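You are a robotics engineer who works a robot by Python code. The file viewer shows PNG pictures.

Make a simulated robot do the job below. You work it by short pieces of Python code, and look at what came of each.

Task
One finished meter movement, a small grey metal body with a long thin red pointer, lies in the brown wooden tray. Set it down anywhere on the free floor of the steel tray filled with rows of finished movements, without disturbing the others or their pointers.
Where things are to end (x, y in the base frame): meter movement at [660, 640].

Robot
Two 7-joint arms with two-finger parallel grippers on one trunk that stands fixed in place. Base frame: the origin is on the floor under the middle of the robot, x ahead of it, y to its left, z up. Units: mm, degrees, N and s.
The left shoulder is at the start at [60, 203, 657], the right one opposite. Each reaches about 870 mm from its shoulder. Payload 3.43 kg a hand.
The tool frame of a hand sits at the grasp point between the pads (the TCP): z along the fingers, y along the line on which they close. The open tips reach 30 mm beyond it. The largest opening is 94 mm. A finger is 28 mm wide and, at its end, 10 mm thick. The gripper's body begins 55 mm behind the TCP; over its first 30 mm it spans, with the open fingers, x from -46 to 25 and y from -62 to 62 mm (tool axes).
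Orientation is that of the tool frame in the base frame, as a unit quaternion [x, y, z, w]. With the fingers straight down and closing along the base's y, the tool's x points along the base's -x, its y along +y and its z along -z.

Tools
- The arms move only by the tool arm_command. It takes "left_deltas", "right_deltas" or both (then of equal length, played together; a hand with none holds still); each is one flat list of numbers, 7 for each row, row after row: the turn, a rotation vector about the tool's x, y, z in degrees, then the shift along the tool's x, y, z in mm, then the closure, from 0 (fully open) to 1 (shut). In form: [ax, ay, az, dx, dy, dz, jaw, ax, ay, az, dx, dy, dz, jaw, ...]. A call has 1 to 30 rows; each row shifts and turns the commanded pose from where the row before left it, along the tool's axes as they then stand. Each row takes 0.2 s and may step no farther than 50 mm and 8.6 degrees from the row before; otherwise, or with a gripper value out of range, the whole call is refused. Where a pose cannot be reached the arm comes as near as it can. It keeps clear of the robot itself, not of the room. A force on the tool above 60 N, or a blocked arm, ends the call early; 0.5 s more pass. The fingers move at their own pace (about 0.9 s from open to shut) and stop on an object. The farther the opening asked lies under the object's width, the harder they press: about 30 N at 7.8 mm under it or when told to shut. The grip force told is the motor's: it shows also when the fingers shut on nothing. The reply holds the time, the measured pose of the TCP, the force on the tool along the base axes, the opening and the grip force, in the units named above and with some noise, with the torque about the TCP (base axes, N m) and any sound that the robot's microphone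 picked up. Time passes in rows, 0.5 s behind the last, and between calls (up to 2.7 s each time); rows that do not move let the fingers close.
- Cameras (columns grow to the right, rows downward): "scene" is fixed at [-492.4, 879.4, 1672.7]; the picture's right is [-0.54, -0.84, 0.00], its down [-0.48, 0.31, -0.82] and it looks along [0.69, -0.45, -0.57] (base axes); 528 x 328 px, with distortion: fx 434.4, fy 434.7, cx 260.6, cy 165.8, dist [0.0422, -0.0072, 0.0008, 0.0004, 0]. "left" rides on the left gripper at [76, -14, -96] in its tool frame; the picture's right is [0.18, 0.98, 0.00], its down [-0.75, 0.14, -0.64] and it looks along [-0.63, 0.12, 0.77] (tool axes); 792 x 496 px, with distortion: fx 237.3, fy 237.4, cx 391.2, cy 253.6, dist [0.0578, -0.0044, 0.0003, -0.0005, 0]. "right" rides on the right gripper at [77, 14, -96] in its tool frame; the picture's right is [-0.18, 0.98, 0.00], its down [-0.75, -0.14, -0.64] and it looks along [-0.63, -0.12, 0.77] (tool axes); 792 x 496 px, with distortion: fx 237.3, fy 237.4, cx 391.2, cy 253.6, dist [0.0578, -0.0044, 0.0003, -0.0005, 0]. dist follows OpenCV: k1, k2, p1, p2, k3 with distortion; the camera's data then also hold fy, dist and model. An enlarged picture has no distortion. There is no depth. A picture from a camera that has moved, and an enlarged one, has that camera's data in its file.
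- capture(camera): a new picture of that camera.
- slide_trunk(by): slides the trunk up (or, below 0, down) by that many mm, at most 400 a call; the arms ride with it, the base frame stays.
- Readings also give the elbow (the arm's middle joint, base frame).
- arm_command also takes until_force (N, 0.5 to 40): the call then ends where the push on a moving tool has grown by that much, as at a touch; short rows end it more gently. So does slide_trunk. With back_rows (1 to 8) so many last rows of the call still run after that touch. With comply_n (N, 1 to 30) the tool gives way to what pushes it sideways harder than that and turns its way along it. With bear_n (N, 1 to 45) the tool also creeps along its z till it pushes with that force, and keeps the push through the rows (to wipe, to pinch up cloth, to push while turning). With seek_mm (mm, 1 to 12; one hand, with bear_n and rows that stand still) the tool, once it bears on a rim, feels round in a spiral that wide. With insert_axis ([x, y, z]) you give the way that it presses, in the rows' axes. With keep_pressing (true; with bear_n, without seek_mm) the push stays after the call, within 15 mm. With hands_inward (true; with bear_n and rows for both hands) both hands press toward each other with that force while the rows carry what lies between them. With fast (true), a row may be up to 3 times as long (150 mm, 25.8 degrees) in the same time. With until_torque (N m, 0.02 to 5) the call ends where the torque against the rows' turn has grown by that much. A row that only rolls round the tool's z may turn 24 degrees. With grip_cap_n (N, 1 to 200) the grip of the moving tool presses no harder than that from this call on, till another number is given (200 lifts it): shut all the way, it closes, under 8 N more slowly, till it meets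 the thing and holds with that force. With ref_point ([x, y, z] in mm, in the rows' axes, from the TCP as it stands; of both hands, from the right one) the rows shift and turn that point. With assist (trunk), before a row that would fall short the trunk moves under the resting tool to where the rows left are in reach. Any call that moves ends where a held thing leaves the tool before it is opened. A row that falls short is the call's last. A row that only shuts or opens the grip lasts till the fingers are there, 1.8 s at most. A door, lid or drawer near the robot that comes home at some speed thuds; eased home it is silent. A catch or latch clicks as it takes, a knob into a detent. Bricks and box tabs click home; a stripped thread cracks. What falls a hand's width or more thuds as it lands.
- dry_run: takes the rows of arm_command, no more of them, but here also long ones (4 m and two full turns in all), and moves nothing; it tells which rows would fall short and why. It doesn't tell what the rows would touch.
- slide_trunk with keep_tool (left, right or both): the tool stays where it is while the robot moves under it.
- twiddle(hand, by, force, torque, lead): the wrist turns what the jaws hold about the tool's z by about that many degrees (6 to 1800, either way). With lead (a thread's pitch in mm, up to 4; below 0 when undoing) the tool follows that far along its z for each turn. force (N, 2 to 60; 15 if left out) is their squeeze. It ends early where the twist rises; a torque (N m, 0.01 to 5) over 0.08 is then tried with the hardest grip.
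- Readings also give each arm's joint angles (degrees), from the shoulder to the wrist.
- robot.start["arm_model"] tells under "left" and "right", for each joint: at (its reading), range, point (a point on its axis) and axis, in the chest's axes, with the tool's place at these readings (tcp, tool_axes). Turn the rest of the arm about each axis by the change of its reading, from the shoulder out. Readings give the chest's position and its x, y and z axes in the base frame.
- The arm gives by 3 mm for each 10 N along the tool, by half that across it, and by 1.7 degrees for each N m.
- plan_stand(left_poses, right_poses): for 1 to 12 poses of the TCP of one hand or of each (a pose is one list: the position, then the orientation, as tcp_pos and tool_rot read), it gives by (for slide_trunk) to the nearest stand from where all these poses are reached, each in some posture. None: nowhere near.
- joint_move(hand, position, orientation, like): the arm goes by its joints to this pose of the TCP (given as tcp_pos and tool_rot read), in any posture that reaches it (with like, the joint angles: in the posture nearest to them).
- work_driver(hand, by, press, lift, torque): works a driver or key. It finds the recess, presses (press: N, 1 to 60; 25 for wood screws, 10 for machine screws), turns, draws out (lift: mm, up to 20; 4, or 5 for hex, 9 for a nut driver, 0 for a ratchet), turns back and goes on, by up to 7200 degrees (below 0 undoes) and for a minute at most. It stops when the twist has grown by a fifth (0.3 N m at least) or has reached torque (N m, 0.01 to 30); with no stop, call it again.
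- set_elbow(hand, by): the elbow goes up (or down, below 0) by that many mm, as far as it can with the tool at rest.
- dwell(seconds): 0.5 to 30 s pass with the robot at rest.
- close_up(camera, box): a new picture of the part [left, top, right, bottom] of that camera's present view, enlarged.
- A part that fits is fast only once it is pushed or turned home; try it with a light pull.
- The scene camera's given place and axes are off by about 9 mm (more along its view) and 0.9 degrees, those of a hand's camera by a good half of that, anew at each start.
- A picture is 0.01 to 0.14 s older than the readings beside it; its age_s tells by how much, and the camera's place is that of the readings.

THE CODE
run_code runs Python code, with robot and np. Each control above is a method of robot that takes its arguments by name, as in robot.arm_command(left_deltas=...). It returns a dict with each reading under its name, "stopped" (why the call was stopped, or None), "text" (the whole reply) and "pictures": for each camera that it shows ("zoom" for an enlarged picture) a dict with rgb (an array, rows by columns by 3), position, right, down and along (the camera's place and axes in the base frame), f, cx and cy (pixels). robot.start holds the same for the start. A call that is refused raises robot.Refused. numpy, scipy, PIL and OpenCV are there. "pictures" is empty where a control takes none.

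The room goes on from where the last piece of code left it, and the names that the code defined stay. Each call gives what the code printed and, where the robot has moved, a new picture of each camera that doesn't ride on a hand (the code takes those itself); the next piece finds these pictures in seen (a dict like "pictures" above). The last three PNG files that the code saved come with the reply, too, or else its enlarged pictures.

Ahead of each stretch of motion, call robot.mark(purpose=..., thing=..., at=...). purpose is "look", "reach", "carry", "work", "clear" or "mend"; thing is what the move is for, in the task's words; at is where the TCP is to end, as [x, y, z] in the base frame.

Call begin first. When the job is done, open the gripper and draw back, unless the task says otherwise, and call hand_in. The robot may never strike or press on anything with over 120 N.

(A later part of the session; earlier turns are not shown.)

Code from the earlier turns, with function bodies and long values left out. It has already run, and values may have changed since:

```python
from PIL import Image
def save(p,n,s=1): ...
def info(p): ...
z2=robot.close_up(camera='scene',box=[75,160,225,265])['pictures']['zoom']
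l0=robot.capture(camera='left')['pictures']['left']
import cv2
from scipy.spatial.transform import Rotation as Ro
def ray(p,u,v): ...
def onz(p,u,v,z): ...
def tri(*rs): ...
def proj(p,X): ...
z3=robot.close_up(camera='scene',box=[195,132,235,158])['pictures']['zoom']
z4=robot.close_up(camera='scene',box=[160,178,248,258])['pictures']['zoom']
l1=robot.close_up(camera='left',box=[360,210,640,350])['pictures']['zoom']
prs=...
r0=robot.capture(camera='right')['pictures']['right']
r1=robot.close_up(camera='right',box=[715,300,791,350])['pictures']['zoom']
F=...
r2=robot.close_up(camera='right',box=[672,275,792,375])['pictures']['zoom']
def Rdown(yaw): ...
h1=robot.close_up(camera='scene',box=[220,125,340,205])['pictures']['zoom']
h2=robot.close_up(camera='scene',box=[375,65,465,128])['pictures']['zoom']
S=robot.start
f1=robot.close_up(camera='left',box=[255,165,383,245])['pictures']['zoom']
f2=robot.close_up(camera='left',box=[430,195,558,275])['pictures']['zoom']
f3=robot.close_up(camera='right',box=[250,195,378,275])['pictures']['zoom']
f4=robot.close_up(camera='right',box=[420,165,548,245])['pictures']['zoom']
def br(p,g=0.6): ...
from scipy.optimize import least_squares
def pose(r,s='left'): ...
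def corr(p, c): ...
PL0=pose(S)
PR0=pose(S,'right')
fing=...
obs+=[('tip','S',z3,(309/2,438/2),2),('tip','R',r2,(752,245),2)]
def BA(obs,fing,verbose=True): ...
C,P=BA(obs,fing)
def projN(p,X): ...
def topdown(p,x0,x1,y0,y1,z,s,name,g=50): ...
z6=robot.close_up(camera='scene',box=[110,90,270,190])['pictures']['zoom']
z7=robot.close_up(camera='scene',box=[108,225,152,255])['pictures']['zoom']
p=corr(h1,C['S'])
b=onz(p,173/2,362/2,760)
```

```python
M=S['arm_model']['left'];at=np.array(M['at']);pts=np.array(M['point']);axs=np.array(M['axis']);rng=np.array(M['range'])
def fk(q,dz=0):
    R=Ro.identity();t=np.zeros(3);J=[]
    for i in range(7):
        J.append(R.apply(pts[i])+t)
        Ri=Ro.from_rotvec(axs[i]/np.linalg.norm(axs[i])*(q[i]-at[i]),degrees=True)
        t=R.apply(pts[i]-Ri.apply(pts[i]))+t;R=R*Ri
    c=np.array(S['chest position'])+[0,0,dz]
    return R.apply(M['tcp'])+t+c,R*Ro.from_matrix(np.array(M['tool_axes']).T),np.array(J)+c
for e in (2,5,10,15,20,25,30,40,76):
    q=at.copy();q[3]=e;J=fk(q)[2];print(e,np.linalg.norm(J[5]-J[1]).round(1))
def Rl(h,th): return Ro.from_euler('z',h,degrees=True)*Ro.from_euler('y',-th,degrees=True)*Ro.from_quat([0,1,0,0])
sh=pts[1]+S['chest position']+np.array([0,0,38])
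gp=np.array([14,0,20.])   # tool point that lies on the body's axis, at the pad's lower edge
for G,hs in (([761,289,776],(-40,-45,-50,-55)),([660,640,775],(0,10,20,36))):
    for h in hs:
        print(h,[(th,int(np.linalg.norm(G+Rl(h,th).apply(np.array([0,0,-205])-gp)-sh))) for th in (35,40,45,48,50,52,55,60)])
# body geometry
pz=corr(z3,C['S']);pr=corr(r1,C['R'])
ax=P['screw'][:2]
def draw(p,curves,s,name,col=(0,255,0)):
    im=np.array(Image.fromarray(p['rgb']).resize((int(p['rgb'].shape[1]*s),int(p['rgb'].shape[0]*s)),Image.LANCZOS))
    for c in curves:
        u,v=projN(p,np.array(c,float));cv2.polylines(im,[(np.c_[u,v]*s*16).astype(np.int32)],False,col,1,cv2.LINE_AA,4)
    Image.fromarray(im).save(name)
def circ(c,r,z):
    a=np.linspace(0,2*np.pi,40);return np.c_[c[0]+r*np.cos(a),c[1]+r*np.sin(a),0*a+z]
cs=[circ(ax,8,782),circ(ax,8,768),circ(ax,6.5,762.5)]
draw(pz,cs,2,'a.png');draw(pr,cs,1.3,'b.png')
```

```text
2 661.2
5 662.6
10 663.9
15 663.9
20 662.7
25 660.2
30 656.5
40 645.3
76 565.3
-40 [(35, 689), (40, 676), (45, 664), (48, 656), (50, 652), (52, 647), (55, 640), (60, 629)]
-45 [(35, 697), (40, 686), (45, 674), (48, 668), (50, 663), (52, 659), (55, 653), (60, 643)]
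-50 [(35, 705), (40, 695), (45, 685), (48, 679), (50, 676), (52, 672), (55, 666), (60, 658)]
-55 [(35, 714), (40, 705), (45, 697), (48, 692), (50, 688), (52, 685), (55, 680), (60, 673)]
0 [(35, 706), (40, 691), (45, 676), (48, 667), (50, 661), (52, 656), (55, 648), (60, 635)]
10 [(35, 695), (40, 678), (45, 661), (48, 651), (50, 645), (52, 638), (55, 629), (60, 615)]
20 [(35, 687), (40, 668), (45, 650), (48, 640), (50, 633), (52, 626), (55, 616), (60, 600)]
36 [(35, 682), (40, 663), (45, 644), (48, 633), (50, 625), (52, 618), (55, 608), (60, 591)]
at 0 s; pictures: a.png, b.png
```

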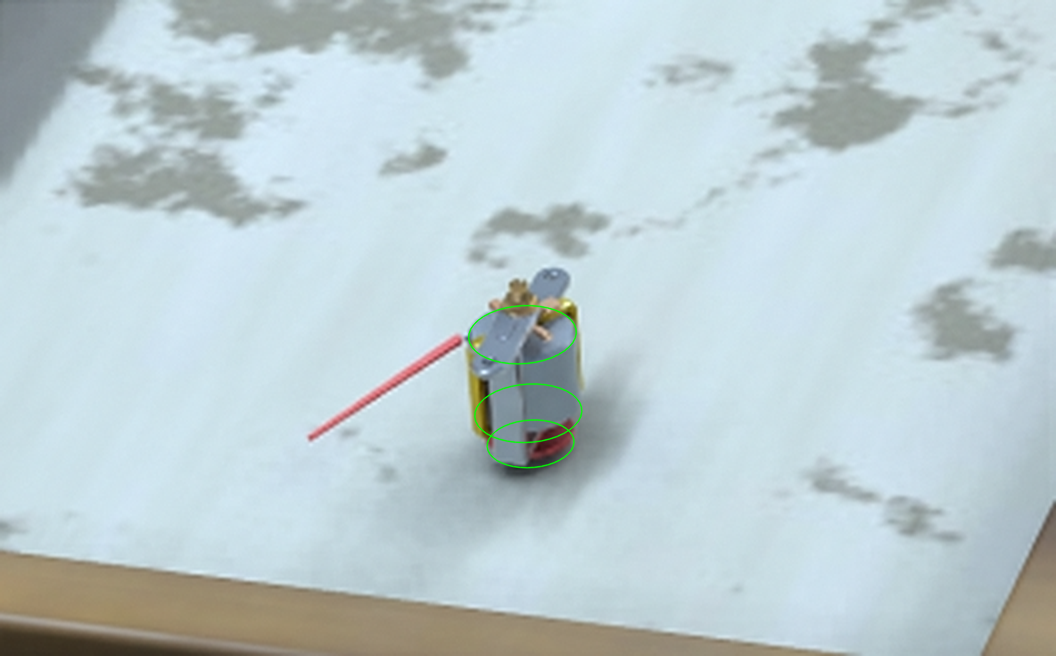

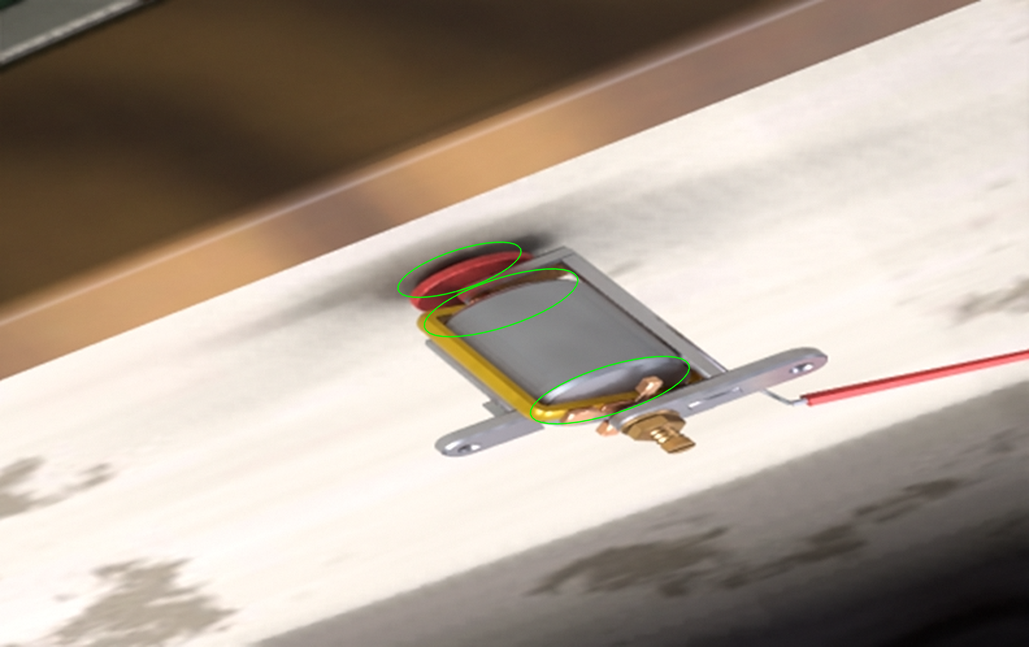

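```python
gp=np.array([14,0,24.])
def ps(G,R): return list(np.array(G)-R.apply(gp))+list(R.as_quat())
for h in (-42,-45,-48,-51):
    print(h,[(th,robot.plan_stand(left_poses=[ps([761,289,777],Rl(h,th))])['text']) for th in (46,49,52,55,58,62)])
for h in (10,20,36,50):
    print(h,[(th,robot.plan_stand(left_poses=[ps([660,640,777],Rl(h,th))])['text']) for th in (42,46,50,54)])
z8=robot.close_up(camera='scene',box=[192,118,242,152])['pictures']['zoom']
r3=robot.close_up(camera='right',box=[660,305,792,385])['pictures']['zoom']
a=topdown(corr(z8,C['S']),720,940,180,360,763,2.6,None);b=topdown(corr(r3,C['R']),720,940,180,360,763,2.6,None)
Image.fromarray(np.hstack([a,b])).save('a.png')
```

```text
-42 [(46, 'by: None'), (49, 'by: None'), (52, 'by: None'), (55, 'by: None'), (58, 'by: None'), (62, 'by: None')]
-45 [(46, 'by: None'), (49, 'by: None'), (52, 'by: None'), (55, 'by: None'), (58, 'by: None'), (62, 'by: None')]
-48 [(46, 'by: None'), (49, 'by: None'), (52, 'by: None'), (55, 'by: None'), (58, 'by: None'), (62, 'by: None')]
-51 [(46, 'by: None'), (49, 'by: None'), (52, 'by: None'), (55, 'by: None'), (58, 'by: None'), (62, 'by: None')]
10 [(42, 'by: None'), (46, 'by: None'), (50, 'by: None'), (54, 'by: None')]
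20 [(42, 'by: None'), (46, 'by: None'), (50, 'by: None'), (54, 'by: None')]
36 [(42, 'by: None'), (46, 'by: None'), (50, 'by: None'), (54, 'by: 0.0')]
50 [(42, 'by: None'), (46, 'by: None'), (50, 'by: None'), (54, 'by: None')]
at 0 s; pictures: scene, a.png
```

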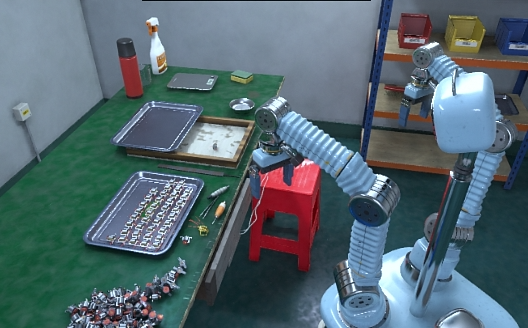

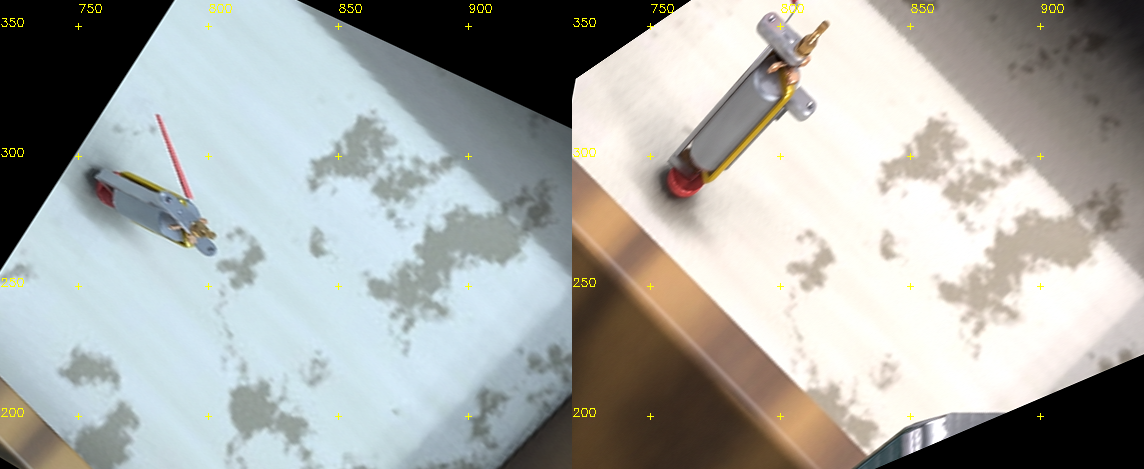

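```python
def rows_from(path,start):
    # path: list of (pos,Rot,jaw)
    t,R=start;out=[]
    for p,Q,j in path:
        out+=list((R.inv()*Q).as_rotvec(degrees=True))+list(R.inv().apply(np.array(p)-t))+[j]
        t,R=np.array(p),Q
    return [float(v) for v in out]
def tcp(G,R): return np.array(G,float)-R.apply(gp)
sh0=pts[1]+S['chest position']
for G,h,th in (([660,640,777],36,50),([660,640,777],36,46),([660,640,777],36,42),([761,289,777],-45,55),([761,289,777],-45,62),([761,289,777],-30,50)):
    R=Rl(h,th);t=tcp(G,R)
    r=robot.dry_run(left_deltas=rows_from([(t+R.apply([0,0,-120]),R,0.5),(t,R,.5)],PL0))
    print(G,h,th,np.linalg.norm(t+R.apply([0,0,-205])-sh0).round(),r['text'],'\n')
```

```text
[660, 640, 777] 36 50 640.0 every row is in reach 

[660, 640, 777] 36 46 656.0 every row is in reach 

[660, 640, 777] 36 42 671.0 left hand would fall short: row 2 (row 2: the arm is stretched; short by 11.0 mm and 0.0 degrees; no clear posture reaches the last pose from here; it does with the tool turned by [25.0, -8.0, 14.0] degrees about the base axes; with assist the robot looks for a place from which the rows are in reach) 

[761, 289, 777] -45 55 667.0 left hand would fall short: row 1 (row 1: the arm is stretched; short by 4.0 mm and 1.0 degrees; no clear posture reaches the last pose from here; it does with the tool turned by [-3.0, -12.0, 9.0] degrees about the base axes; with assist the robot looks for a place from which the rows are in reach) 

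[761, 289, 777] -45 62 653.0 every row is in reach 

[761, 289, 777] -30 50 646.0 every row is in reach
at 0 s; pictures: scene
```

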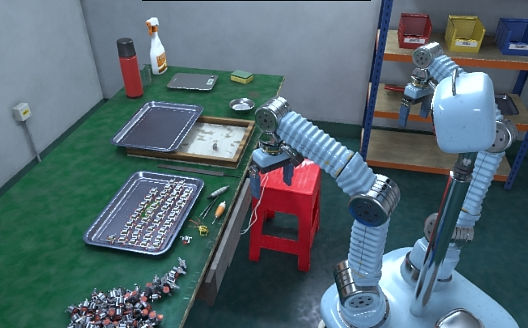

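```python
pl=corr(l1,C['L']);p7=corr(z7,C['S'])
for a,b in (((41,466),(1150,488)),((305,498),(1137,440)),((570,543),(1131,382)),((813,595),(1133,323))):
    print(tri(ray(p7,a[0]/2,a[1]/2),ray(pl,b[0]/1.5,b[1]/1.5)))
def box(o,A,lo,hi):
    cs=[]
    import itertools
    for i in range(3):
        for s in itertools.product((0,1),repeat=2):
            a=np.zeros(3);k=[j for j in range(3) if j!=i]
            for kk,ss in zip(k,s): a[kk]=(lo,hi)[ss][kk]
            b=a.copy();a[i]=lo[i];b[i]=hi[i];cs.append([o+A@a,o+A@b])
    return cs
A=np.array([l0['right'],l0['down'],l0['along']]).T
t,R=PL0
draw(corr(h1,C['S']),box(np.array(l0['position']),A,[-13,-13,-26],[13,13,0])+box(t,R.as_matrix(),[-46,-62,-85],[25,62,-55]),2,'a.png')
p=corr(z2,C['S'])
print([onz(p,70,262,z) for z in (775,780,785)])
```

```text
(array([462.5, 782.2, 782.3]), [0.8, 0.8])
(array([439.1, 755.5, 782. ]), [0.9, 0.9])
(array([413. , 729.6, 781.8]), [0.5, 0.5])
(array([387.4, 706.9, 782.3]), [0.6, 0.6])
[array([508.2, 825.4, 775. ]), array([502.6, 825.7, 780. ]), array([497. , 826.1, 785. ])]
at 0 s; pictures: a.png
```

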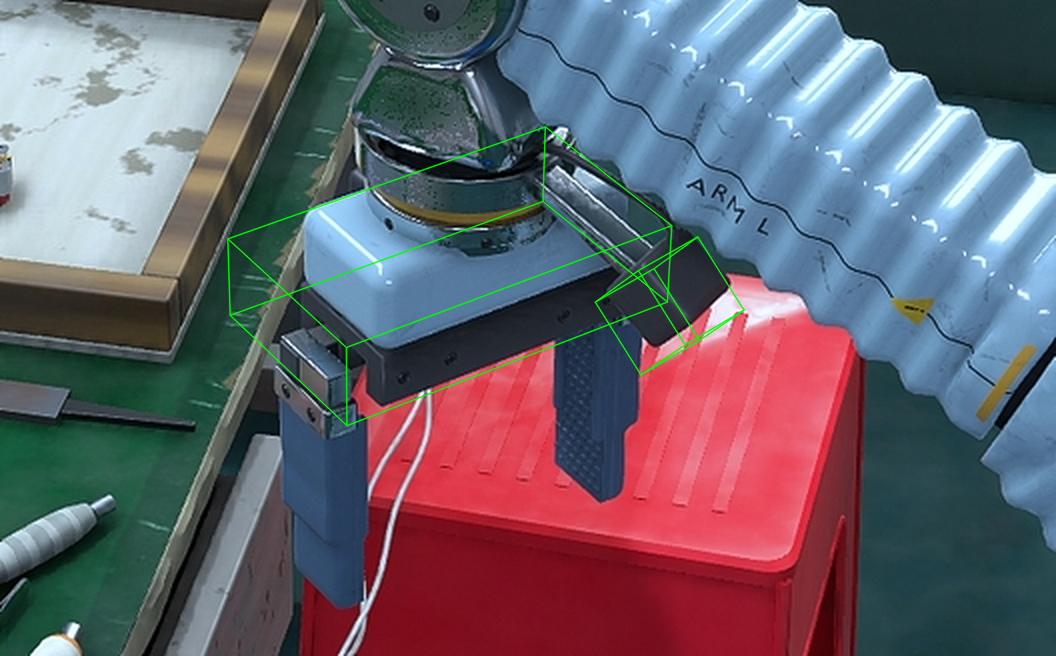

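```python
from scipy.spatial.transform import Slerp
def Rg(h,th,tau): return Ro.from_rotvec(tau*np.array([np.cos(np.radians(h)),np.sin(np.radians(h)),0]),degrees=True)*Rl(h,th)
def bez(Pc,s):
    Pc=[np.array(p,float) for p in Pc]
    while len(Pc)>1: Pc=[a*(1-s)+b*s for a,b in zip(Pc[:-1],Pc[1:])]
    return Pc[0]
def sm(s): s=np.clip(s,0,1);return s*s*(3-2*s)
def mkpath(Pc,Ra,Rb,n,j0,j1,r0=0,r1=1):
    ss=np.linspace(0,1,300);B=np.array([bez(Pc,s) for s in ss]);L=np.r_[0,np.cumsum(np.linalg.norm(np.diff(B,axis=0),axis=1))]
    sl=Slerp([0,1],Ro.concatenate([Ra,Rb]));out=[]
    for i in range(1,n+1):
        u=i/n;s=np.interp(sm(u)*L[-1],L,ss)
        out.append((bez(Pc,s),sl(float(sm((u-r0)/(r1-r0)))),j0+(j1-j0)*min(1,u*1.5)))
    return out
def reach(path,shd): return [int(np.linalg.norm(p+R.apply([0,0,-205])-shd)) for p,R,_ in path]
def show(r):
    print(r['stopped'])
    for k in ('clock','left_tcp_pos','left_tool_rot','left_ft_force','left_opening','left_gripper_force','left_joint angles','left_elbow','chest position'): print(k,r.get(k))
RG=Rg(-45,48,5);G=np.array([761,289,775.]);TG=tcp(G,RG);PRE=TG+RG.apply([0,0,-50])
print(TG,PRE,reach([(TG,RG,0),(PRE,RG,0)],sh))
assert max(reach([(TG,RG,0),(PRE,RG,0)],sh))<656
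robot.mark(purpose='reach',thing='meter movement',at=[float(v) for v in TG])
r=robot.slide_trunk(by=38);show(r)
cur=pose(r)
path=mkpath([cur[0],PRE+RG.apply([0,0,-110])+[-25,-15,0],PRE],cur[1],RG,17,0,0.56)
print(reach(path,pts[1]+r['chest position']))
rows=rows_from(path,cur);d=robot.dry_run(left_deltas=rows);print(d['text'])
if 'every row' in d['text']:
    r=robot.arm_command(left_deltas=rows);show(r);cmd=(PRE,RG);rA=r
    lA=robot.capture(camera='left')['pictures']['left'];save(lA,'lA.png')
```

```text
[753.4 293.4 801.4] [725.  317.6 834.7] [655, 651]
None
clock 1.1
left_tcp_pos [283.1, 351.3, 985.2]
left_tool_rot [0.0, 1.0, 0.0, -0.002]
left_ft_force [-1.1, -0.3, -0.2]
left_opening 94.1
left_gripper_force 0.0
left_joint angles [61.1, -21.3, 38.6, 76.3, -5.7, 112.4, -26.1]
left_elbow [32.3, 225.6, 1038.0]
chest position [0.8, 0.5, 693.8]
[563, 564, 566, 569, 573, 577, 583, 589, 597, 606, 616, 625, 634, 642, 647, 649, 650]
every row is in reach
None
clock 5.6
left_tcp_pos [723.4, 317.5, 838.6]
left_tool_rot [0.365, 0.836, -0.118, 0.393]
left_ft_force [0.4, 0.0, -0.5]
left_opening 43.1
left_gripper_force 0.1
left_joint angles [28.4, 48.0, 59.0, 36.7, -30.8, 71.7, -49.8]
left_elbow [308.1, 373.0, 865.3]
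chest position [1.9, -0.0, 693.4]
at 6 s; pictures: scene, lA.png
```

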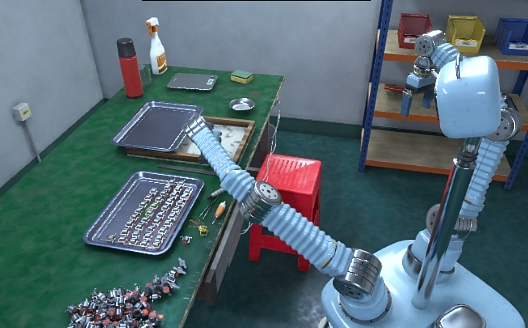

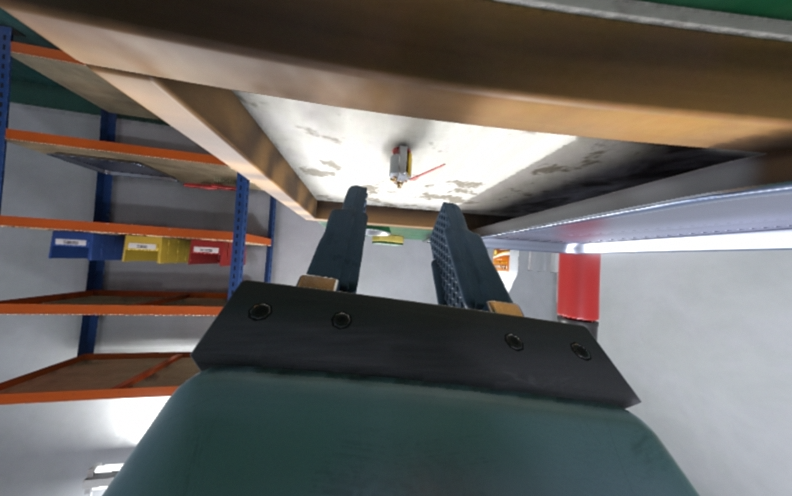

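```python
c=robot.close_up(camera='left',box=[338,135,474,220]);lB=c['pictures']['zoom'];save(lB,'lB.png',1.5);print(c['text']);print(c.keys())
print(lA['position'],lB['position'])
rB0=robot.capture(camera='right')['pictures']['right']
u=proj(corr(rB0,C['R']),[755,295,795]);print(u)
rB=robot.close_up(camera='right',box=[int(min(u[0]-55,682)),int(u[1]-35),int(min(u[0]+55,792)),int(u[1]+35)])['pictures']['zoom'];save(rB,'rB.png',1.5)
```

```text
5.86 times; it has an f, cx and cy of its own
dict_keys(['stopped', 'text', '5.86 times; it has an f, cx and cy of its own', 'pictures'])
[625.7 393.  846.4] [625.7 393.  846.4]
[749.9 315.2]
at 6 s; pictures: lB.png, rB.png
```

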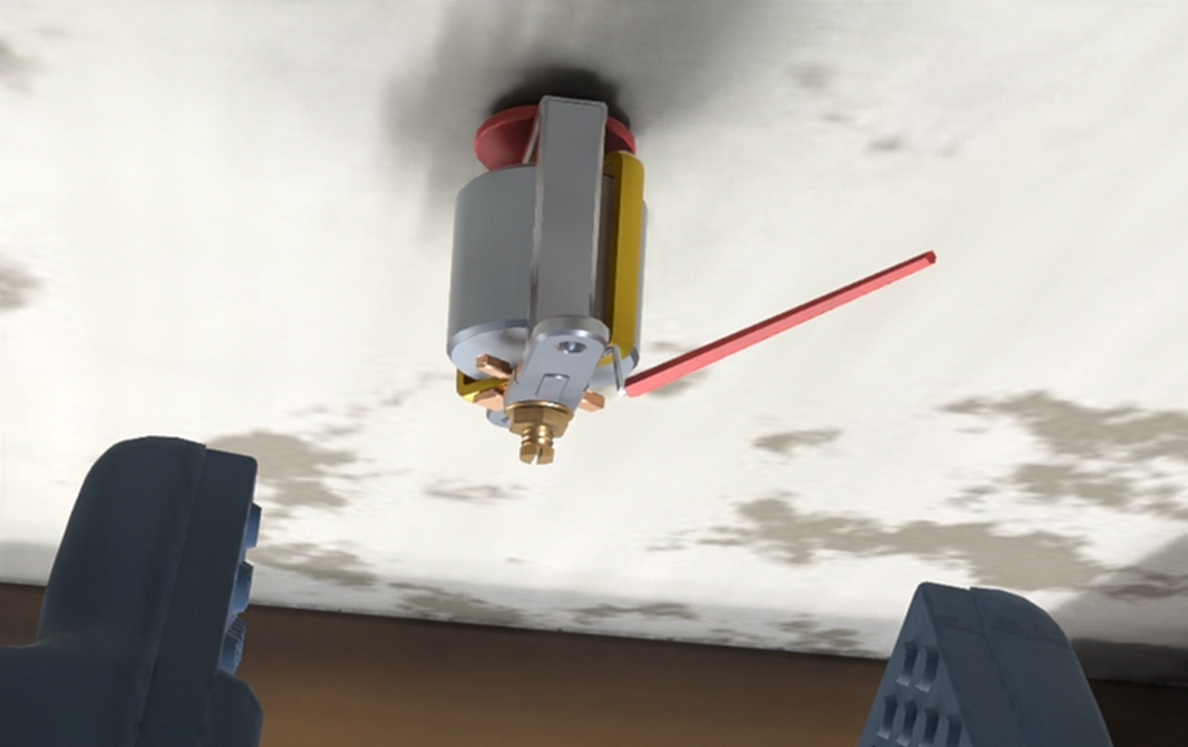

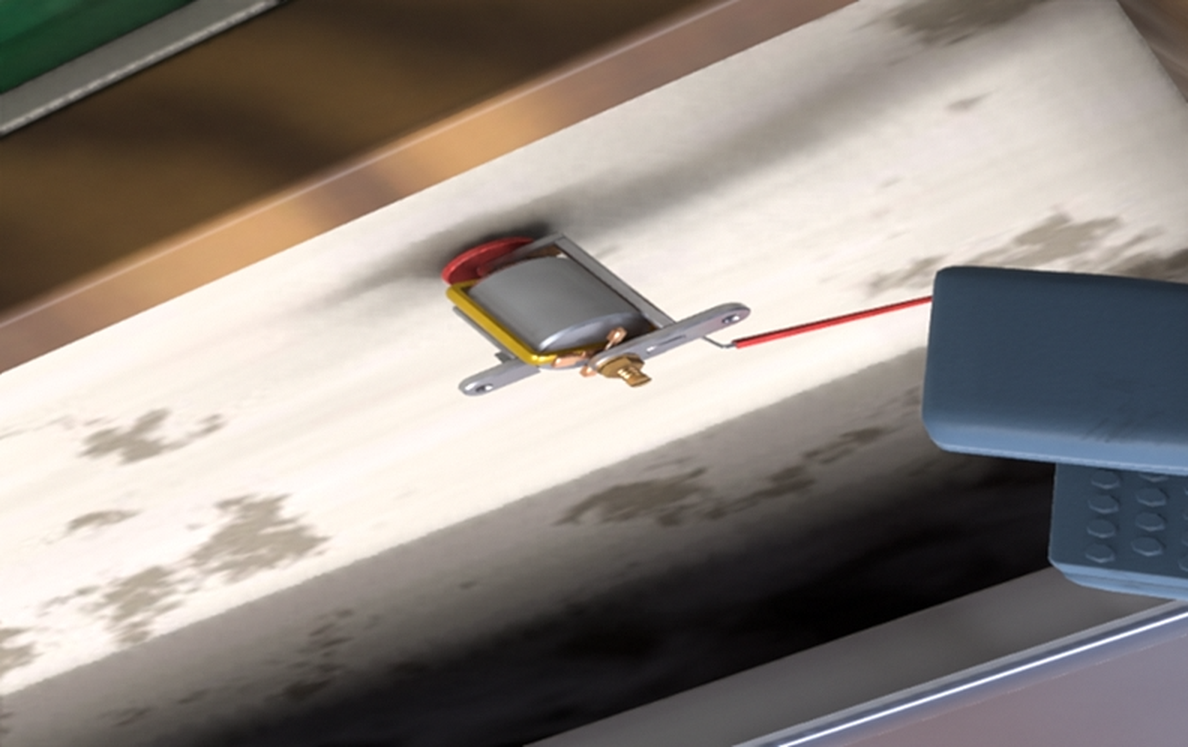

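```python
PA=pose(rA);k=(rA['left_opening']/2+.35)/47.4
fing2=fing+[('L',lB,(257/1.5,457/1.5),PA,1,-k),('L',lB,(920/1.5,581/1.5),PA,1,k),('R',rB,(1049/1.5,562/1.5),PA,-1,k)]
obs2=list(obs)
for n,uv in {'screw':(537,458),'earnear':(571,347),'root':(629,390),'tip':(932,257),'framebot':(574,99),'earfar':(508,418)}.items(): obs2.append((n,'L',lB,tuple(np.array(uv)/1.5),3))
for n,uv in {'screw':(640,381),'earnear':(732,320),'root':(735,344),'earfar':(481,387),'framebot':(562,236)}.items(): obs2.append((n,'R',rB,tuple(np.array(uv)/1.5),2.5))
for i,(a,b) in enumerate((((41,466),(1150,488)),((305,498),(1137,440)),((570,543),(1131,382)),((813,595),(1133,323)))):
    obs2+=[('p%d'%i,'S',z7,(a[0]/2,a[1]/2),2),('p%d'%i,'L',l1,(b[0]/1.5,b[1]/1.5),1.5)]
C,P=BA(obs2,fing2)
ax=P['screw'][:2]
cs=[circ(ax,8,P['screw'][2]-9),circ(ax,8,P['screw'][2]-22.5),circ(ax,6.5,P['screw'][2]-27)]
draw(corr(lB,C['L']),cs,1.5,'a.png')
d=P['tip']-P['screw'];print('pointer',np.degrees(np.arctan2(d[1],d[0])));d=P['earnear']-P['earfar'];print('ears',np.degrees(np.arctan2(d[1],d[0])))
print('rot err',(RG.inv()*PA[1]).as_rotvec(degrees=True),'pad pt err',PA[0]+PA[1].apply(gp)-PRE-RG.apply(gp))
```

```text
cost 70.36953213102156 n 145 max 3.689984009049141 45 [13.9 29.7 48.6]
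S [-6.19, 7.89, 3.83, -0.34, -0.12, 0.09]
L [-4.64, 1.64, -1.51, -0.1, -0.5, -0.64]
R [-0.32, -0.92, 3.83, -0.4, -0.21, 0.02]
base [759.2 285.2 767. ] [2.4 2.  1.7]
earfar [770.3 273.5 786.2] [0.6 0.5 0.5]
earnear [748.8 295.9 790.5] [0.6 0.4 0.5]
framebot [752.8 291.8 768.6] [0.6 0.4 0.5]
p0 [460.3 777.3 786.1] [2.  0.9 2. ]
p1 [437.  750.9 785.8] [1.9 0.9 1.9]
p2 [411.1 725.4 785.6] [1.7 0.9 1.8]
p3 [385.6 703.  786.1] [1.6 0.9 1.7]
root [753.9 297.8 792.4] [0.6 0.4 0.5]
screw [759.5 285.  794.4] [0.6 0.4 0.5]
t0 [530.6 352.2 770.1] [3.5 1.3 3. ]
t1 [516.  443.  768.5] [2.6 1.1 2.3]
t2 [507.1 405.9 768.1] [2.8 1.1 2.5]
t3 [450.5 506.1 765.8] [1.9 1.  2. ]
t4 [437.8 498.  766.4] [1.8 1.  2. ]
t5 [466.2 405.3 772.3] [2.4 1.  2.4]
t6 [416.3 463.8 771.7] [1.8 0.9 2. ]
tip [741.4 329.4 792.9] [0.6 0.4 0.5]
pointer 112.17948608712072
ears 133.86864598977897
rot err [-0.2 -0.2  0. ] pad pt err [-1.5 -0.1  3.9]
at 6 s; pictures: a.png
```

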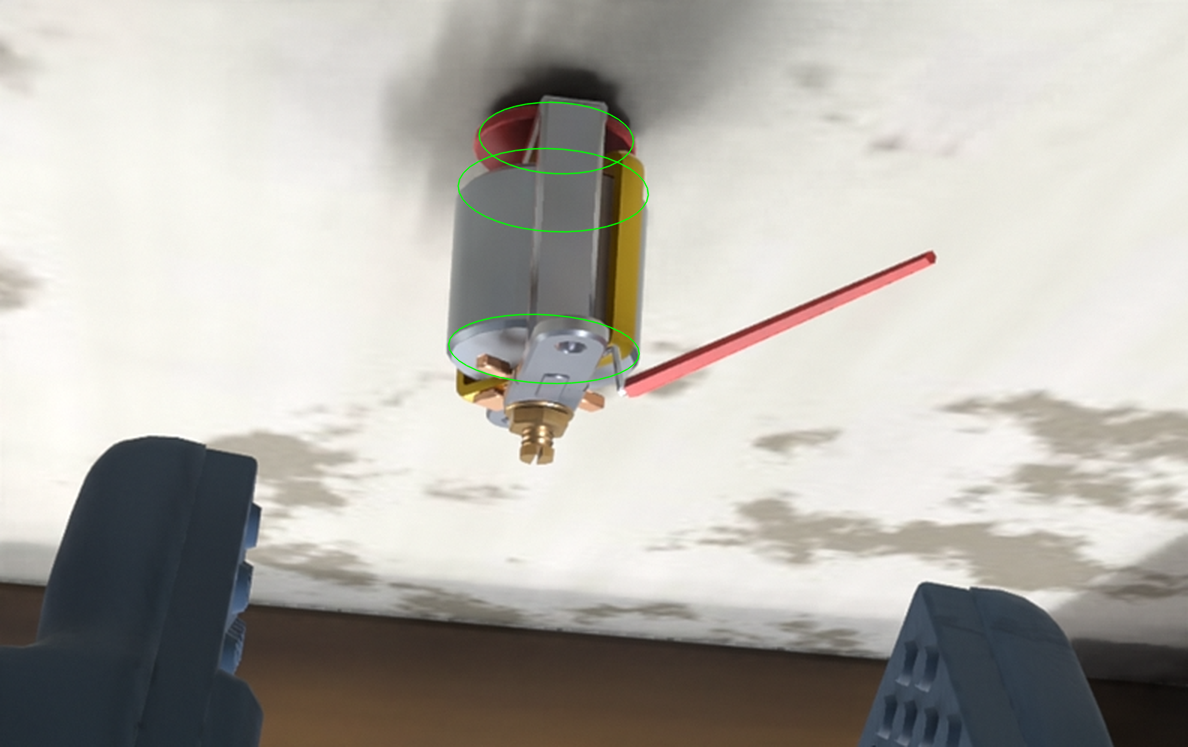

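```python
def moved(p,t0,e):
    Q=Ro.from_rotvec(e[3:],degrees=True);q=dict(p);q['position']=t0+Q.apply(np.array(p['position'])-t0)+e[:3]
    for kk in ('right','down','along'): q[kk]=Q.apply(p[kk])
    return q
def BA2(obs,fing):
    names=sorted({o[0] for o in obs});X0=[P[n] for n in names];ci={'S':0,'L':6,'R':12}
    sig=np.array([6,6,10,.55,.55,.55]+[3.5,3.5,4.5,.35,.35,.35]*2)
    N=34
    def cam(x,c,p):
        q=corr(p,x[ci[c]:ci[c]+6])
        if p is lB: q=moved(q,PA[0],x[22:28])
        if p is rB: q=moved(q,np.array(p['position']),x[28:34])
        return q
    def res(x):
        r=list(x[:18]/sig)+[(x[18]-14)/.5,(x[19]-30)/.5,(x[20]-47)/1,(x[21]-21.5)/1]+list(x[22:28]/[2,2,2,.3,.3,.3])+list(x[28:34]/[.7,.7,.7,.15,.15,.15])
        for c,p,uv,ps_,sx,sy in fing:
            t,R=ps_
            if ps_ is PA: X=t+x[22:25]+(Ro.from_rotvec(x[25:28],degrees=True)*R).apply([sx*x[18],np.sign(sy)*x[21],x[19]])
            else: X=t+R.apply([sx*x[18],sy*x[20],x[19]])
            r+=list((proj(cam(x,c,p),X)-uv)/(1.5 if c=='S' else 3))
        for n,c,p,uv,sg in obs:
            i=N+3*names.index(n);r+=list((proj(cam(x,c,p),x[i:i+3])-uv)/sg)
        return np.array(r)
    s=least_squares(res,np.r_[np.zeros(18),14,30,47,21.5,np.zeros(12),np.ravel(X0)]);x=s.x
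    print('cost',s.cost,np.round(x[:N],2).tolist());print(s.fun[N:N+2*len(fing)])
    Pn={n:x[N+3*i:N+3+3*i] for i,n in enumerate(names)}
    # in the frame of the left arm's readings
    Q=Ro.from_rotvec(x[25:28],degrees=True)
    Pl={n:PA[0]+Q.inv().apply(v-PA[0]-x[22:25]) for n,v in Pn.items()}
    for n in ('screw','earnear','earfar','root','tip','framebot','p0','t3'): print(n,Pn[n],Pl[n])
    return {c:x[i:i+6] for c,i in ci.items()},Pn,Pl,x
C2,P2,Pl,xb=BA2(obs2,fing2)
```

```text
cost 41.70116263421402 [-5.78, 4.62, 0.95, -0.5, -0.16, 0.0, -4.53, 1.88, -0.94, 0.03, -0.54, -0.65, -0.89, -0.45, 4.6, -0.15, -0.0, 0.07, 13.79, 29.9, 48.4, 22.62, -0.36, 1.46, -1.15, 0.02, -0.02, 0.12, -0.06, -0.03, -0.17, -0.08, 0.08, 0.01]
[-1.4  2.6 -1.   0.8 -2.   1.2 -1.4  1.3 -0.2  0.8 -0.1 -0.2  0.4  1.
 -0.2 -2.  -0.1  0.5 -0.2  0.3 -0.4 -0.5  0.2 -0.   2.9 -2.6  2.9 -3.1
 -0.3 -0.3]
screw [758.8 286.8 793.4] [759.1 285.3 794.6]
earnear [748.1 297.7 789.6] [748.4 296.2 790.7]
earfar [769.6 275.4 785.2] [769.9 273.8 786.4]
root [753.2 299.6 791.5] [753.5 298.1 792.6]
tip [740.3 331.3 792.4] [740.7 329.8 793.5]
framebot [752.  293.6 767.8] [752.3 292.1 768.9]
p0 [461.4 778.9 783.8] [462.7 778.  784.9]
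t3 [451.6 506.7 763.5] [452.3 505.8 764.7]
at 6 s; pictures: none, as the robot has not moved
```

```python
def camR(p): return Ro.from_matrix(np.array([p['right'],p['down'],p['along']]).T)
cT=PL0[1].inv().apply(np.array(l0['position'])-PL0[0]);cR=PL0[1].inv()*camR(l0);print(cT)
def pose_cam(p):
    R=camR(p)*cR.inv();return (np.array(p['position'])-R.apply(cT),R)
print(pose_cam(f1)[0],pose_cam(f2)[0],PL0[0])
print(pose_cam(lB)[0],PA[0],PRE,(RG.inv()*pose_cam(lB)[1]).as_rotvec(degrees=True))
print(PR0[1].inv().apply(np.array(r0['position'])-PR0[0]),r0['position'],rB['position'],rA['right_tcp_pos'])
PA=pose_cam(lB)
PR0b=(np.array(r0['position'])-PR0[1].apply([77,14,-96]),PR0[1])
fing2=[(c,p,uv,PR0b if ps_ is PR0 else ps_,a,b) for c,p,uv,ps_,a,b in fing]+[('L',lB,(257/1.5,457/1.5),PA,1,-k),('L',lB,(920/1.5,581/1.5),PA,1,k),('R',rB,(1049/1.5,562/1.5),PA,-1,k)]
C2,P2,Pl,xb=BA2(obs2,fing2)
```

```text
[ 76.7 -13.8 -96.4]
[283.3 351.5 947.9] [283.3 351.5 947.9] [283.3 351.5 947.9]
[722.9 316.3 840. ] [723.4 317.5 838.6] [725.  317.6 834.7] [-0.1  0.   0.1]
[ 77.2  15.4 -98.6] [ 260.6 -258.7 1044. ] [ 260.6 -258.  1082.8] [337.6, -273.7, 985.0]
cost 14.415178905659138 [-6.9, 6.55, 1.21, -0.41, -0.13, -0.08, -5.58, 1.77, 1.07, -0.04, -0.26, -0.71, 0.61, 0.63, 3.88, -0.15, -0.06, 0.02, 13.82, 29.84, 47.83, 22.3, -0.21, 2.35, -1.14, 0.02, -0.02, 0.08, -0.07, -0.04, -0.16, -0.08, 0.09, 0.01]
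[-0.   0.  -0.2 -0.1 -0.1 -0.3 -0.5  1.  -0.3  0.2  0.3  0.3  0.3  0.6
 -0.3 -1.2 -0.1  0.9 -0.1  0.7 -0.5 -0.8  0.2 -0.2  0.3 -0.1  0.2 -0.3
 -0.1  0.1]
screw [758.9 287.3 794.1] [759.1 284.9 795.2]
earnear [748.1 298.1 790.3] [748.3 295.7 791.4]
earfar [769.8 275.9 785.9] [769.9 273.4 787. ]
root [753.2 300.  792.2] [753.4 297.6 793.3]
tip [740.1 331.5 793.1] [740.3 329.1 794.2]
framebot [752.1 294.  768.6] [752.3 291.6 769.7]
p0 [460.6 779.1 784.1] [461.5 777.1 785.2]
t3 [451.3 507.  763.9] [451.8 505.  765. ]
at 6 s; pictures: none, as the robot has not moved
```

```python
RG2=Rg(-46.5,48.5,5.5);G=np.array([759.1,284.9,779.5]);TG=tcp(G,RG2)
cur=(PA[0],RG)
path=mkpath([cur[0],TG],RG,RG2,6,.56,.68)
print(TG,reach(path,pts[1]+rA['chest position']))
rows=rows_from(path,cur);d=robot.dry_run(left_deltas=rows);print(d['text'])
assert 'every row' in d['text']
robot.mark(purpose='reach',thing='meter movement',at=[float(v) for v in TG])
r=robot.arm_command(left_deltas=rows);show(r);rC=r
lC=robot.close_up(camera='left',box=[338,160,474,245])['pictures']['zoom'];save(lC,'lC.png',1.5);print(pose_cam(lC)[0])
rCz=robot.close_up(camera='right',box=[682,280,792,350])['pictures']['zoom'];save(rCz,'rC.png',1.5)
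```

```text
[751.3 289.5 805.8] [650, 650, 651, 652, 653, 653]
every row is in reach
None
clock 7.3
left_tcp_pos [752.7, 290.7, 804.2]
left_tool_rot [0.378, 0.827, -0.123, 0.397]
left_ft_force [-0.1, -0.2, 0.1]
left_opening 30.0
left_gripper_force 0.1
left_joint angles [23.7, 54.0, 57.4, 31.5, -32.0, 70.0, -52.7]
left_elbow [336.1, 350.4, 843.0]
chest position [2.0, -0.1, 693.4]
[753.4 291.3 804.6]
at 7 s; pictures: scene, lC.png, rC.png
```

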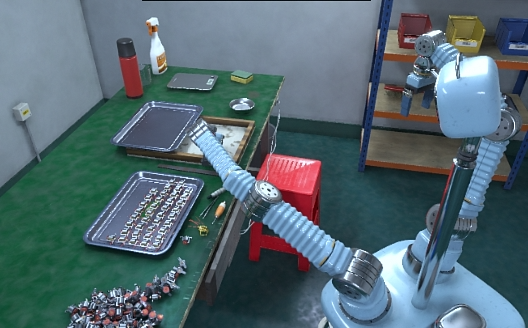

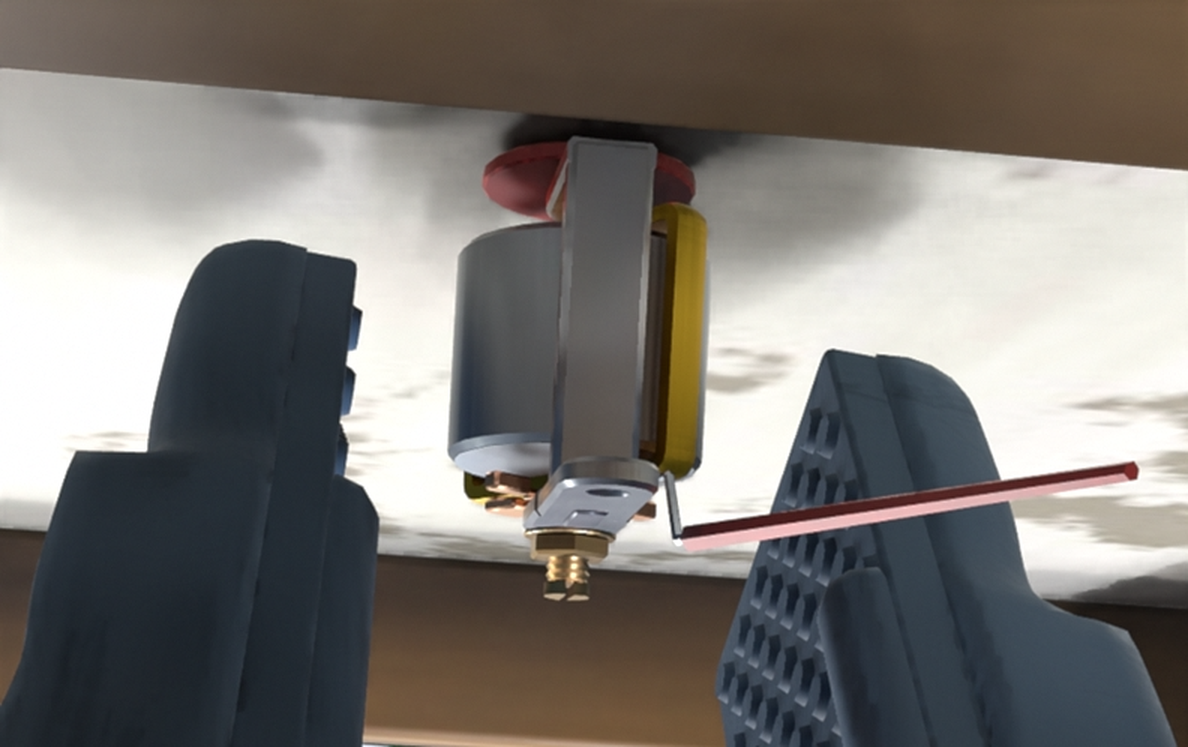

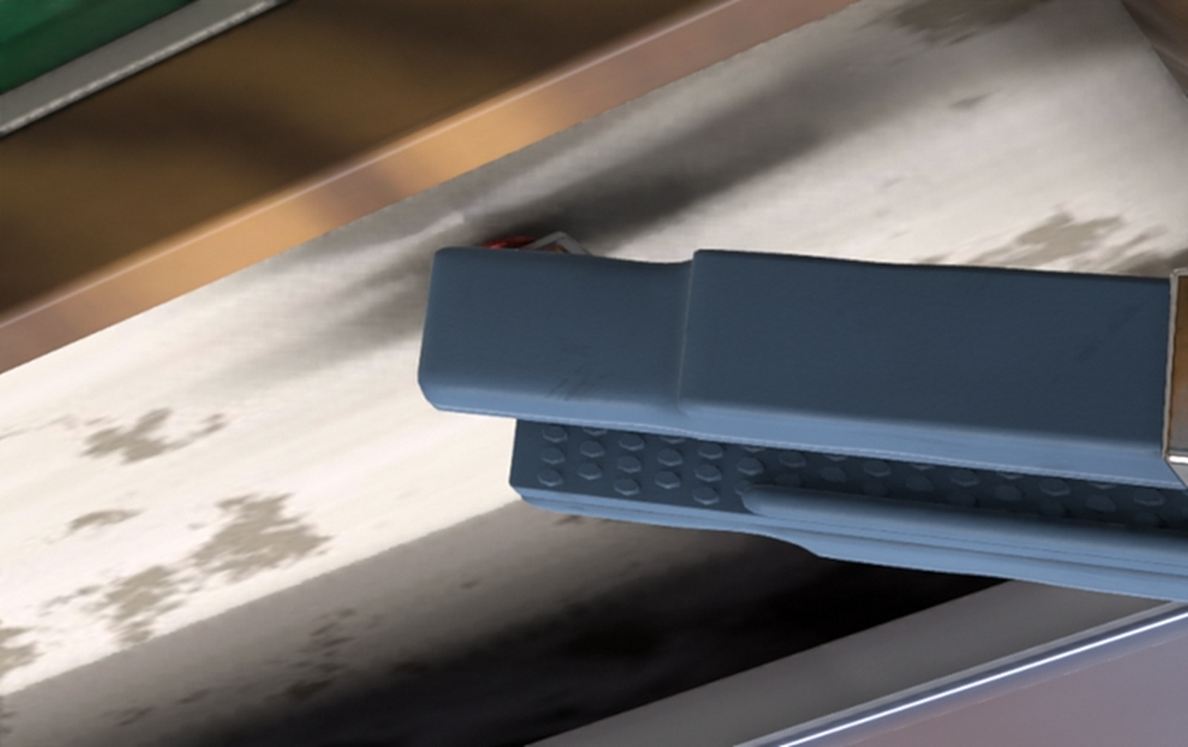

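```python
def toolcam(p):
    t,R=pose_cam(p);q=corr(p,C2['L']);q['position']=R.inv().apply(q['position']-t)
    for kk in ('right','down','along'): q[kk]=R.inv().apply(q[kk])
    return q
tc=toolcam(lC);PC=pose_cam(lC)
uvC={'screw':(567,598),'earnear':(607,493),'root':(684,539),'tip':(1131,471),'framebot':(612,141)}
# side view gives the hand's true shift
pRB=moved(corr(rB,C2['R']),np.array(rB['position']),xb[28:34])
def res(x):
    t=PC[0]+x[:3];R=Ro.from_rotvec(x[3:],degrees=True)*PC[1]
    r=list(x[3:]/.3)
    for n,uv in uvC.items(): r+=list((proj(tc,R.inv().apply(P2[n]-t))-np.array(uv)/1.5)/3)
    r+=list((proj(pRB,t+R.apply([-13.8,15.7,29.85]))-np.array([510,484])/1.5)/3)
    return r
s=least_squares(res,np.zeros(6));print(s.x,s.fun)
tt=PC[0]+s.x[:3];RR=Ro.from_rotvec(s.x[3:],degrees=True)*PC[1]
T={n:RR.inv().apply(P2[n]-tt) for n in uvC}
for n in T: print(n,T[n])
for dz in (-9,-15,-21,-28): print('axis',dz,RR.inv().apply(P2['screw']+[0,0,dz]-tt))
for y in (5,6,7,8,9,10): 
    a=(y-T['root'][1])/(T['tip'][1]-T['root'][1]);print(y,T['root']+a*(T['tip']-T['root']))
def onx(p,u,v,x):
    o,d=ray(p,u,v);return o+d*(x-o[0])/d[0]
print('corner',onx(tc,829/1.5,349/1.5,13.8),onx(tc,356/1.5,261/1.5,13.8))
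print('rib',onx(tc,880/1.5,568/1.5,13.8),onx(tc,840/1.5,574/1.5,13),onx(tc,820/1.5,612/1.5,11))
```

```text
[-0.8  1.  -0.5  0.1  0.1  0. ] [ 0.3  0.3  0.1 -0.1 -0.6  0.3  0.2  0.4  0.1 -0.3  0.2 -0.2  0.1 -0.1
  0.7]
screw [ 2.3  0.2 12.7]
earnear [15.2 -0.6  3.7]
root [12.7  4.6  4.4]
tip [ 34.   16.6 -19.4]
framebot [27.6 -2.6 22.3]
axis -9 [ 9.  -0.7 18.6]
axis -15 [13.5 -1.2 22.5]
axis -21 [17.9 -1.8 26.5]
axis -28 [23.2 -2.5 31.1]
5 [13.5  5.   3.5]
6 [15.3  6.   1.6]
7 [17.   7.  -0.4]
8 [18.8  8.  -2.4]
9 [20.5  9.  -4.3]
10 [22.3 10.  -6.3]
corner [13.8 15.9 29.6] [ 13.8 -15.9  29.7]
rib [13.8 15.6  3.1] [13.  13.5  3.1] [11.  12.8  1.9]
at 7 s; pictures: none, as the robot has not moved
```

```python
r=robot.arm_command(left_deltas=[0,0,0,0,-1,-2,.72, 0,0,0,0,0,0,1],grip_cap_n=7);show(r);rD=r
lD=robot.close_up(camera='left',box=[338,160,474,245])['pictures']['zoom'];save(lD,'lD.png',1.5);print(pose_cam(lD)[0]);print(r['text'])
```

```text
None
clock 8.7
left_tcp_pos [751.2, 291.9, 805.2]
left_tool_rot [0.379, 0.828, -0.122, 0.395]
left_ft_force [-0.3, -0.4, 0.0]
left_opening 15.4
left_gripper_force 7.7
left_joint angles [23.9, 53.6, 57.3, 32.1, -32.0, 70.0, -52.5]
left_elbow [337.4, 351.0, 842.4]
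chest position [2.0, -0.1, 693.3]
[750.8 290.5 806.4]
clock: 8.7
left_tcp_pos: [751.2, 291.9, 805.2]
left_tool_rot: [0.379, 0.828, -0.122, 0.395]
left_ft_force: [-0.3, -0.4, 0.0]
left_torque: [0.01, -0.01, 0.0]
left_opening: 15.4
left_gripper_force: 7.7
left_joint angles: [23.9, 53.6, 57.3, 32.1, -32.0, 70.0, -52.5]
left_elbow: [337.4, 351.0, 842.4]
right_tcp_pos: [337.7, -273.7, 984.9]
right_tool_rot: [0.0, 1.0, 0.0, 0.0]
right_ft_force: [0.3, -0.1, -0.4]
right_torque: [0.0, 0.02, -0.03]
right_opening: 93.9
right_gripper_force: 0.0
right_joint angles: [16.0, -5.2, 32.2, 73.7, -18.3, 115.2, 8.7]
right_elbow: [64.8, -303.2, 1026.7]
left joints allow a turn about the tool's z of: [120.0, -230.0]
trunk travel left (down, up): [-250.0, 0.0]
chest position: [2.0, -0.1, 693.3]
chest axes: [[1.0, 0.0, -0.0025], [0.0, 1.0, -0.0003], [0.0025, 0.0003, 1.0]]
at 9 s; pictures: scene, lD.png
```

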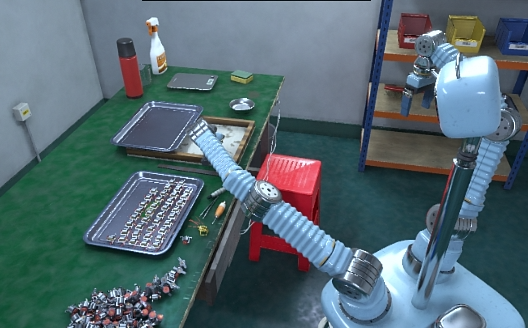

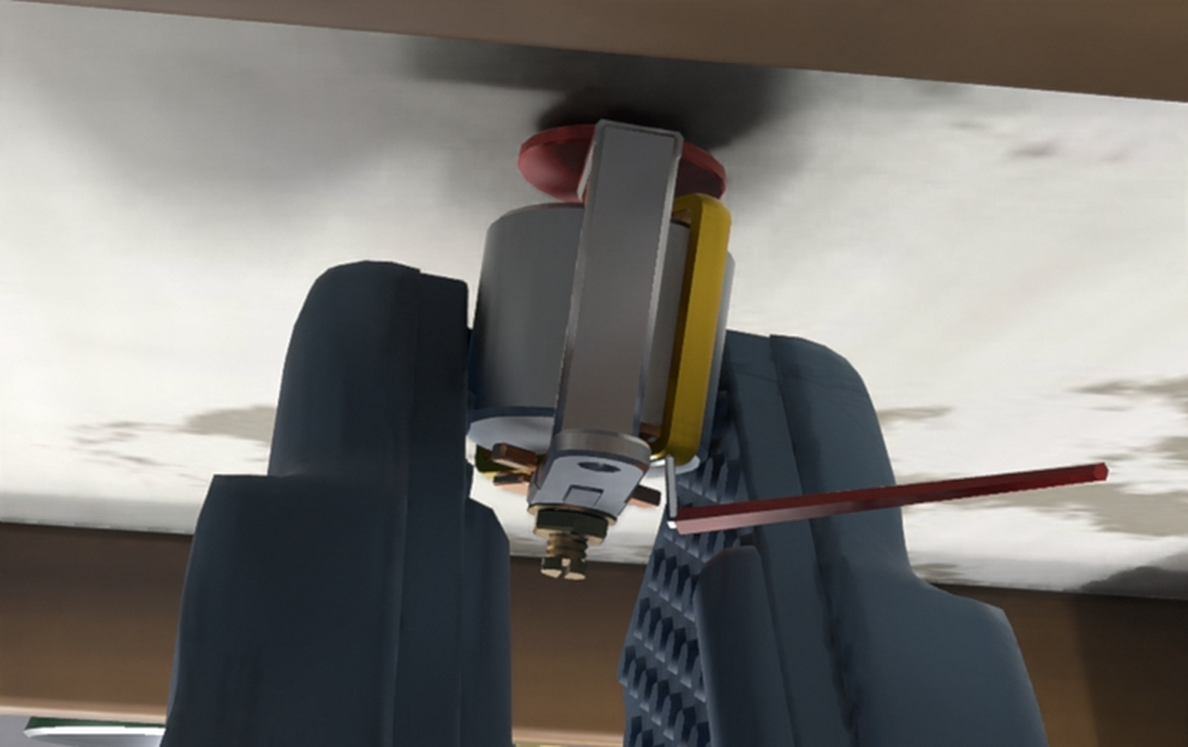

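```python
RP=Rl(20,48.5);gp=np.array([14,0,25.])
TP=tcp([660,640,777],RP);cur=(np.array(rD['left_tcp_pos']),RG2)
UP=TP+[0,0,30]
path=mkpath([cur[0],cur[0]+[-50,30,95],UP+[0,-35,70],UP],RG2,RP,18,1,1,0.03,0.97)
print(reach(path,pts[1]+rA['chest position']))
print(np.array([p+R.apply(gp) for p,R,_ in path]))
rows=rows_from(path,cur);d=robot.dry_run(left_deltas=rows);print(d['text'])
assert 'every row' in d['text']
robot.mark(purpose='carry',thing='meter movement',at=[float(v) for v in TP])
r=robot.arm_command(left_deltas=rows);show(r);rE=r
lE0=robot.capture(camera='left')['pictures']['left'];save(lE0,'lE0.png',1.5)
lE=robot.close_up(camera='left',box=[338,160,474,245])['pictures']['zoom'];save(lE,'lE.png',1.5);print(pose_cam(lE)[0],UP)
zE=robot.close_up(camera='scene',box=[75,140,225,245])['pictures']['zoom'];save(zE,'zE.png',2)
```

```text
[653, 651, 647, 643, 639, 636, 634, 633, 634, 635, 638, 641, 644, 647, 649, 649, 648, 648]
[[758.  287.9 781.3]
 [753.6 291.9 789.5]
 [746.8 300.5 801.1]
 [738.5 314.9 813.9]
 [729.5 335.  826. ]
 [720.3 360.  836.4]
 [711.3 388.8 844.7]
 [702.6 420.  850.6]
 [694.4 452.7 854.1]
 [686.8 485.7 855.2]
 [680.  518.  854. ]
 [673.9 548.6 850.6]
 [668.8 576.4 844.9]
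 [664.8 600.3 837.2]
 [662.1 619.1 827.8]
 [660.5 631.8 818. ]
 [660.  638.2 810.1]
 [660.  640.  807. ]]
every row is in reach
None
clock 13.5
left_tcp_pos [651.7, 636.9, 835.1]
left_tool_rot [-0.157, 0.897, 0.073, 0.406]
left_ft_force [-0.7, -0.7, -0.8]
left_opening 15.4
left_gripper_force 7.8
left_joint angles [45.6, 38.0, 41.7, 37.9, -40.3, 53.4, -6.5]
left_elbow [238.1, 427.5, 881.8]
chest position [1.7, 0.4, 693.4]
[650.6 637.3 836.2] [651.1 636.8 834.1]
at 13 s; pictures: scene, lE0.png, lE.png, zE.png
```

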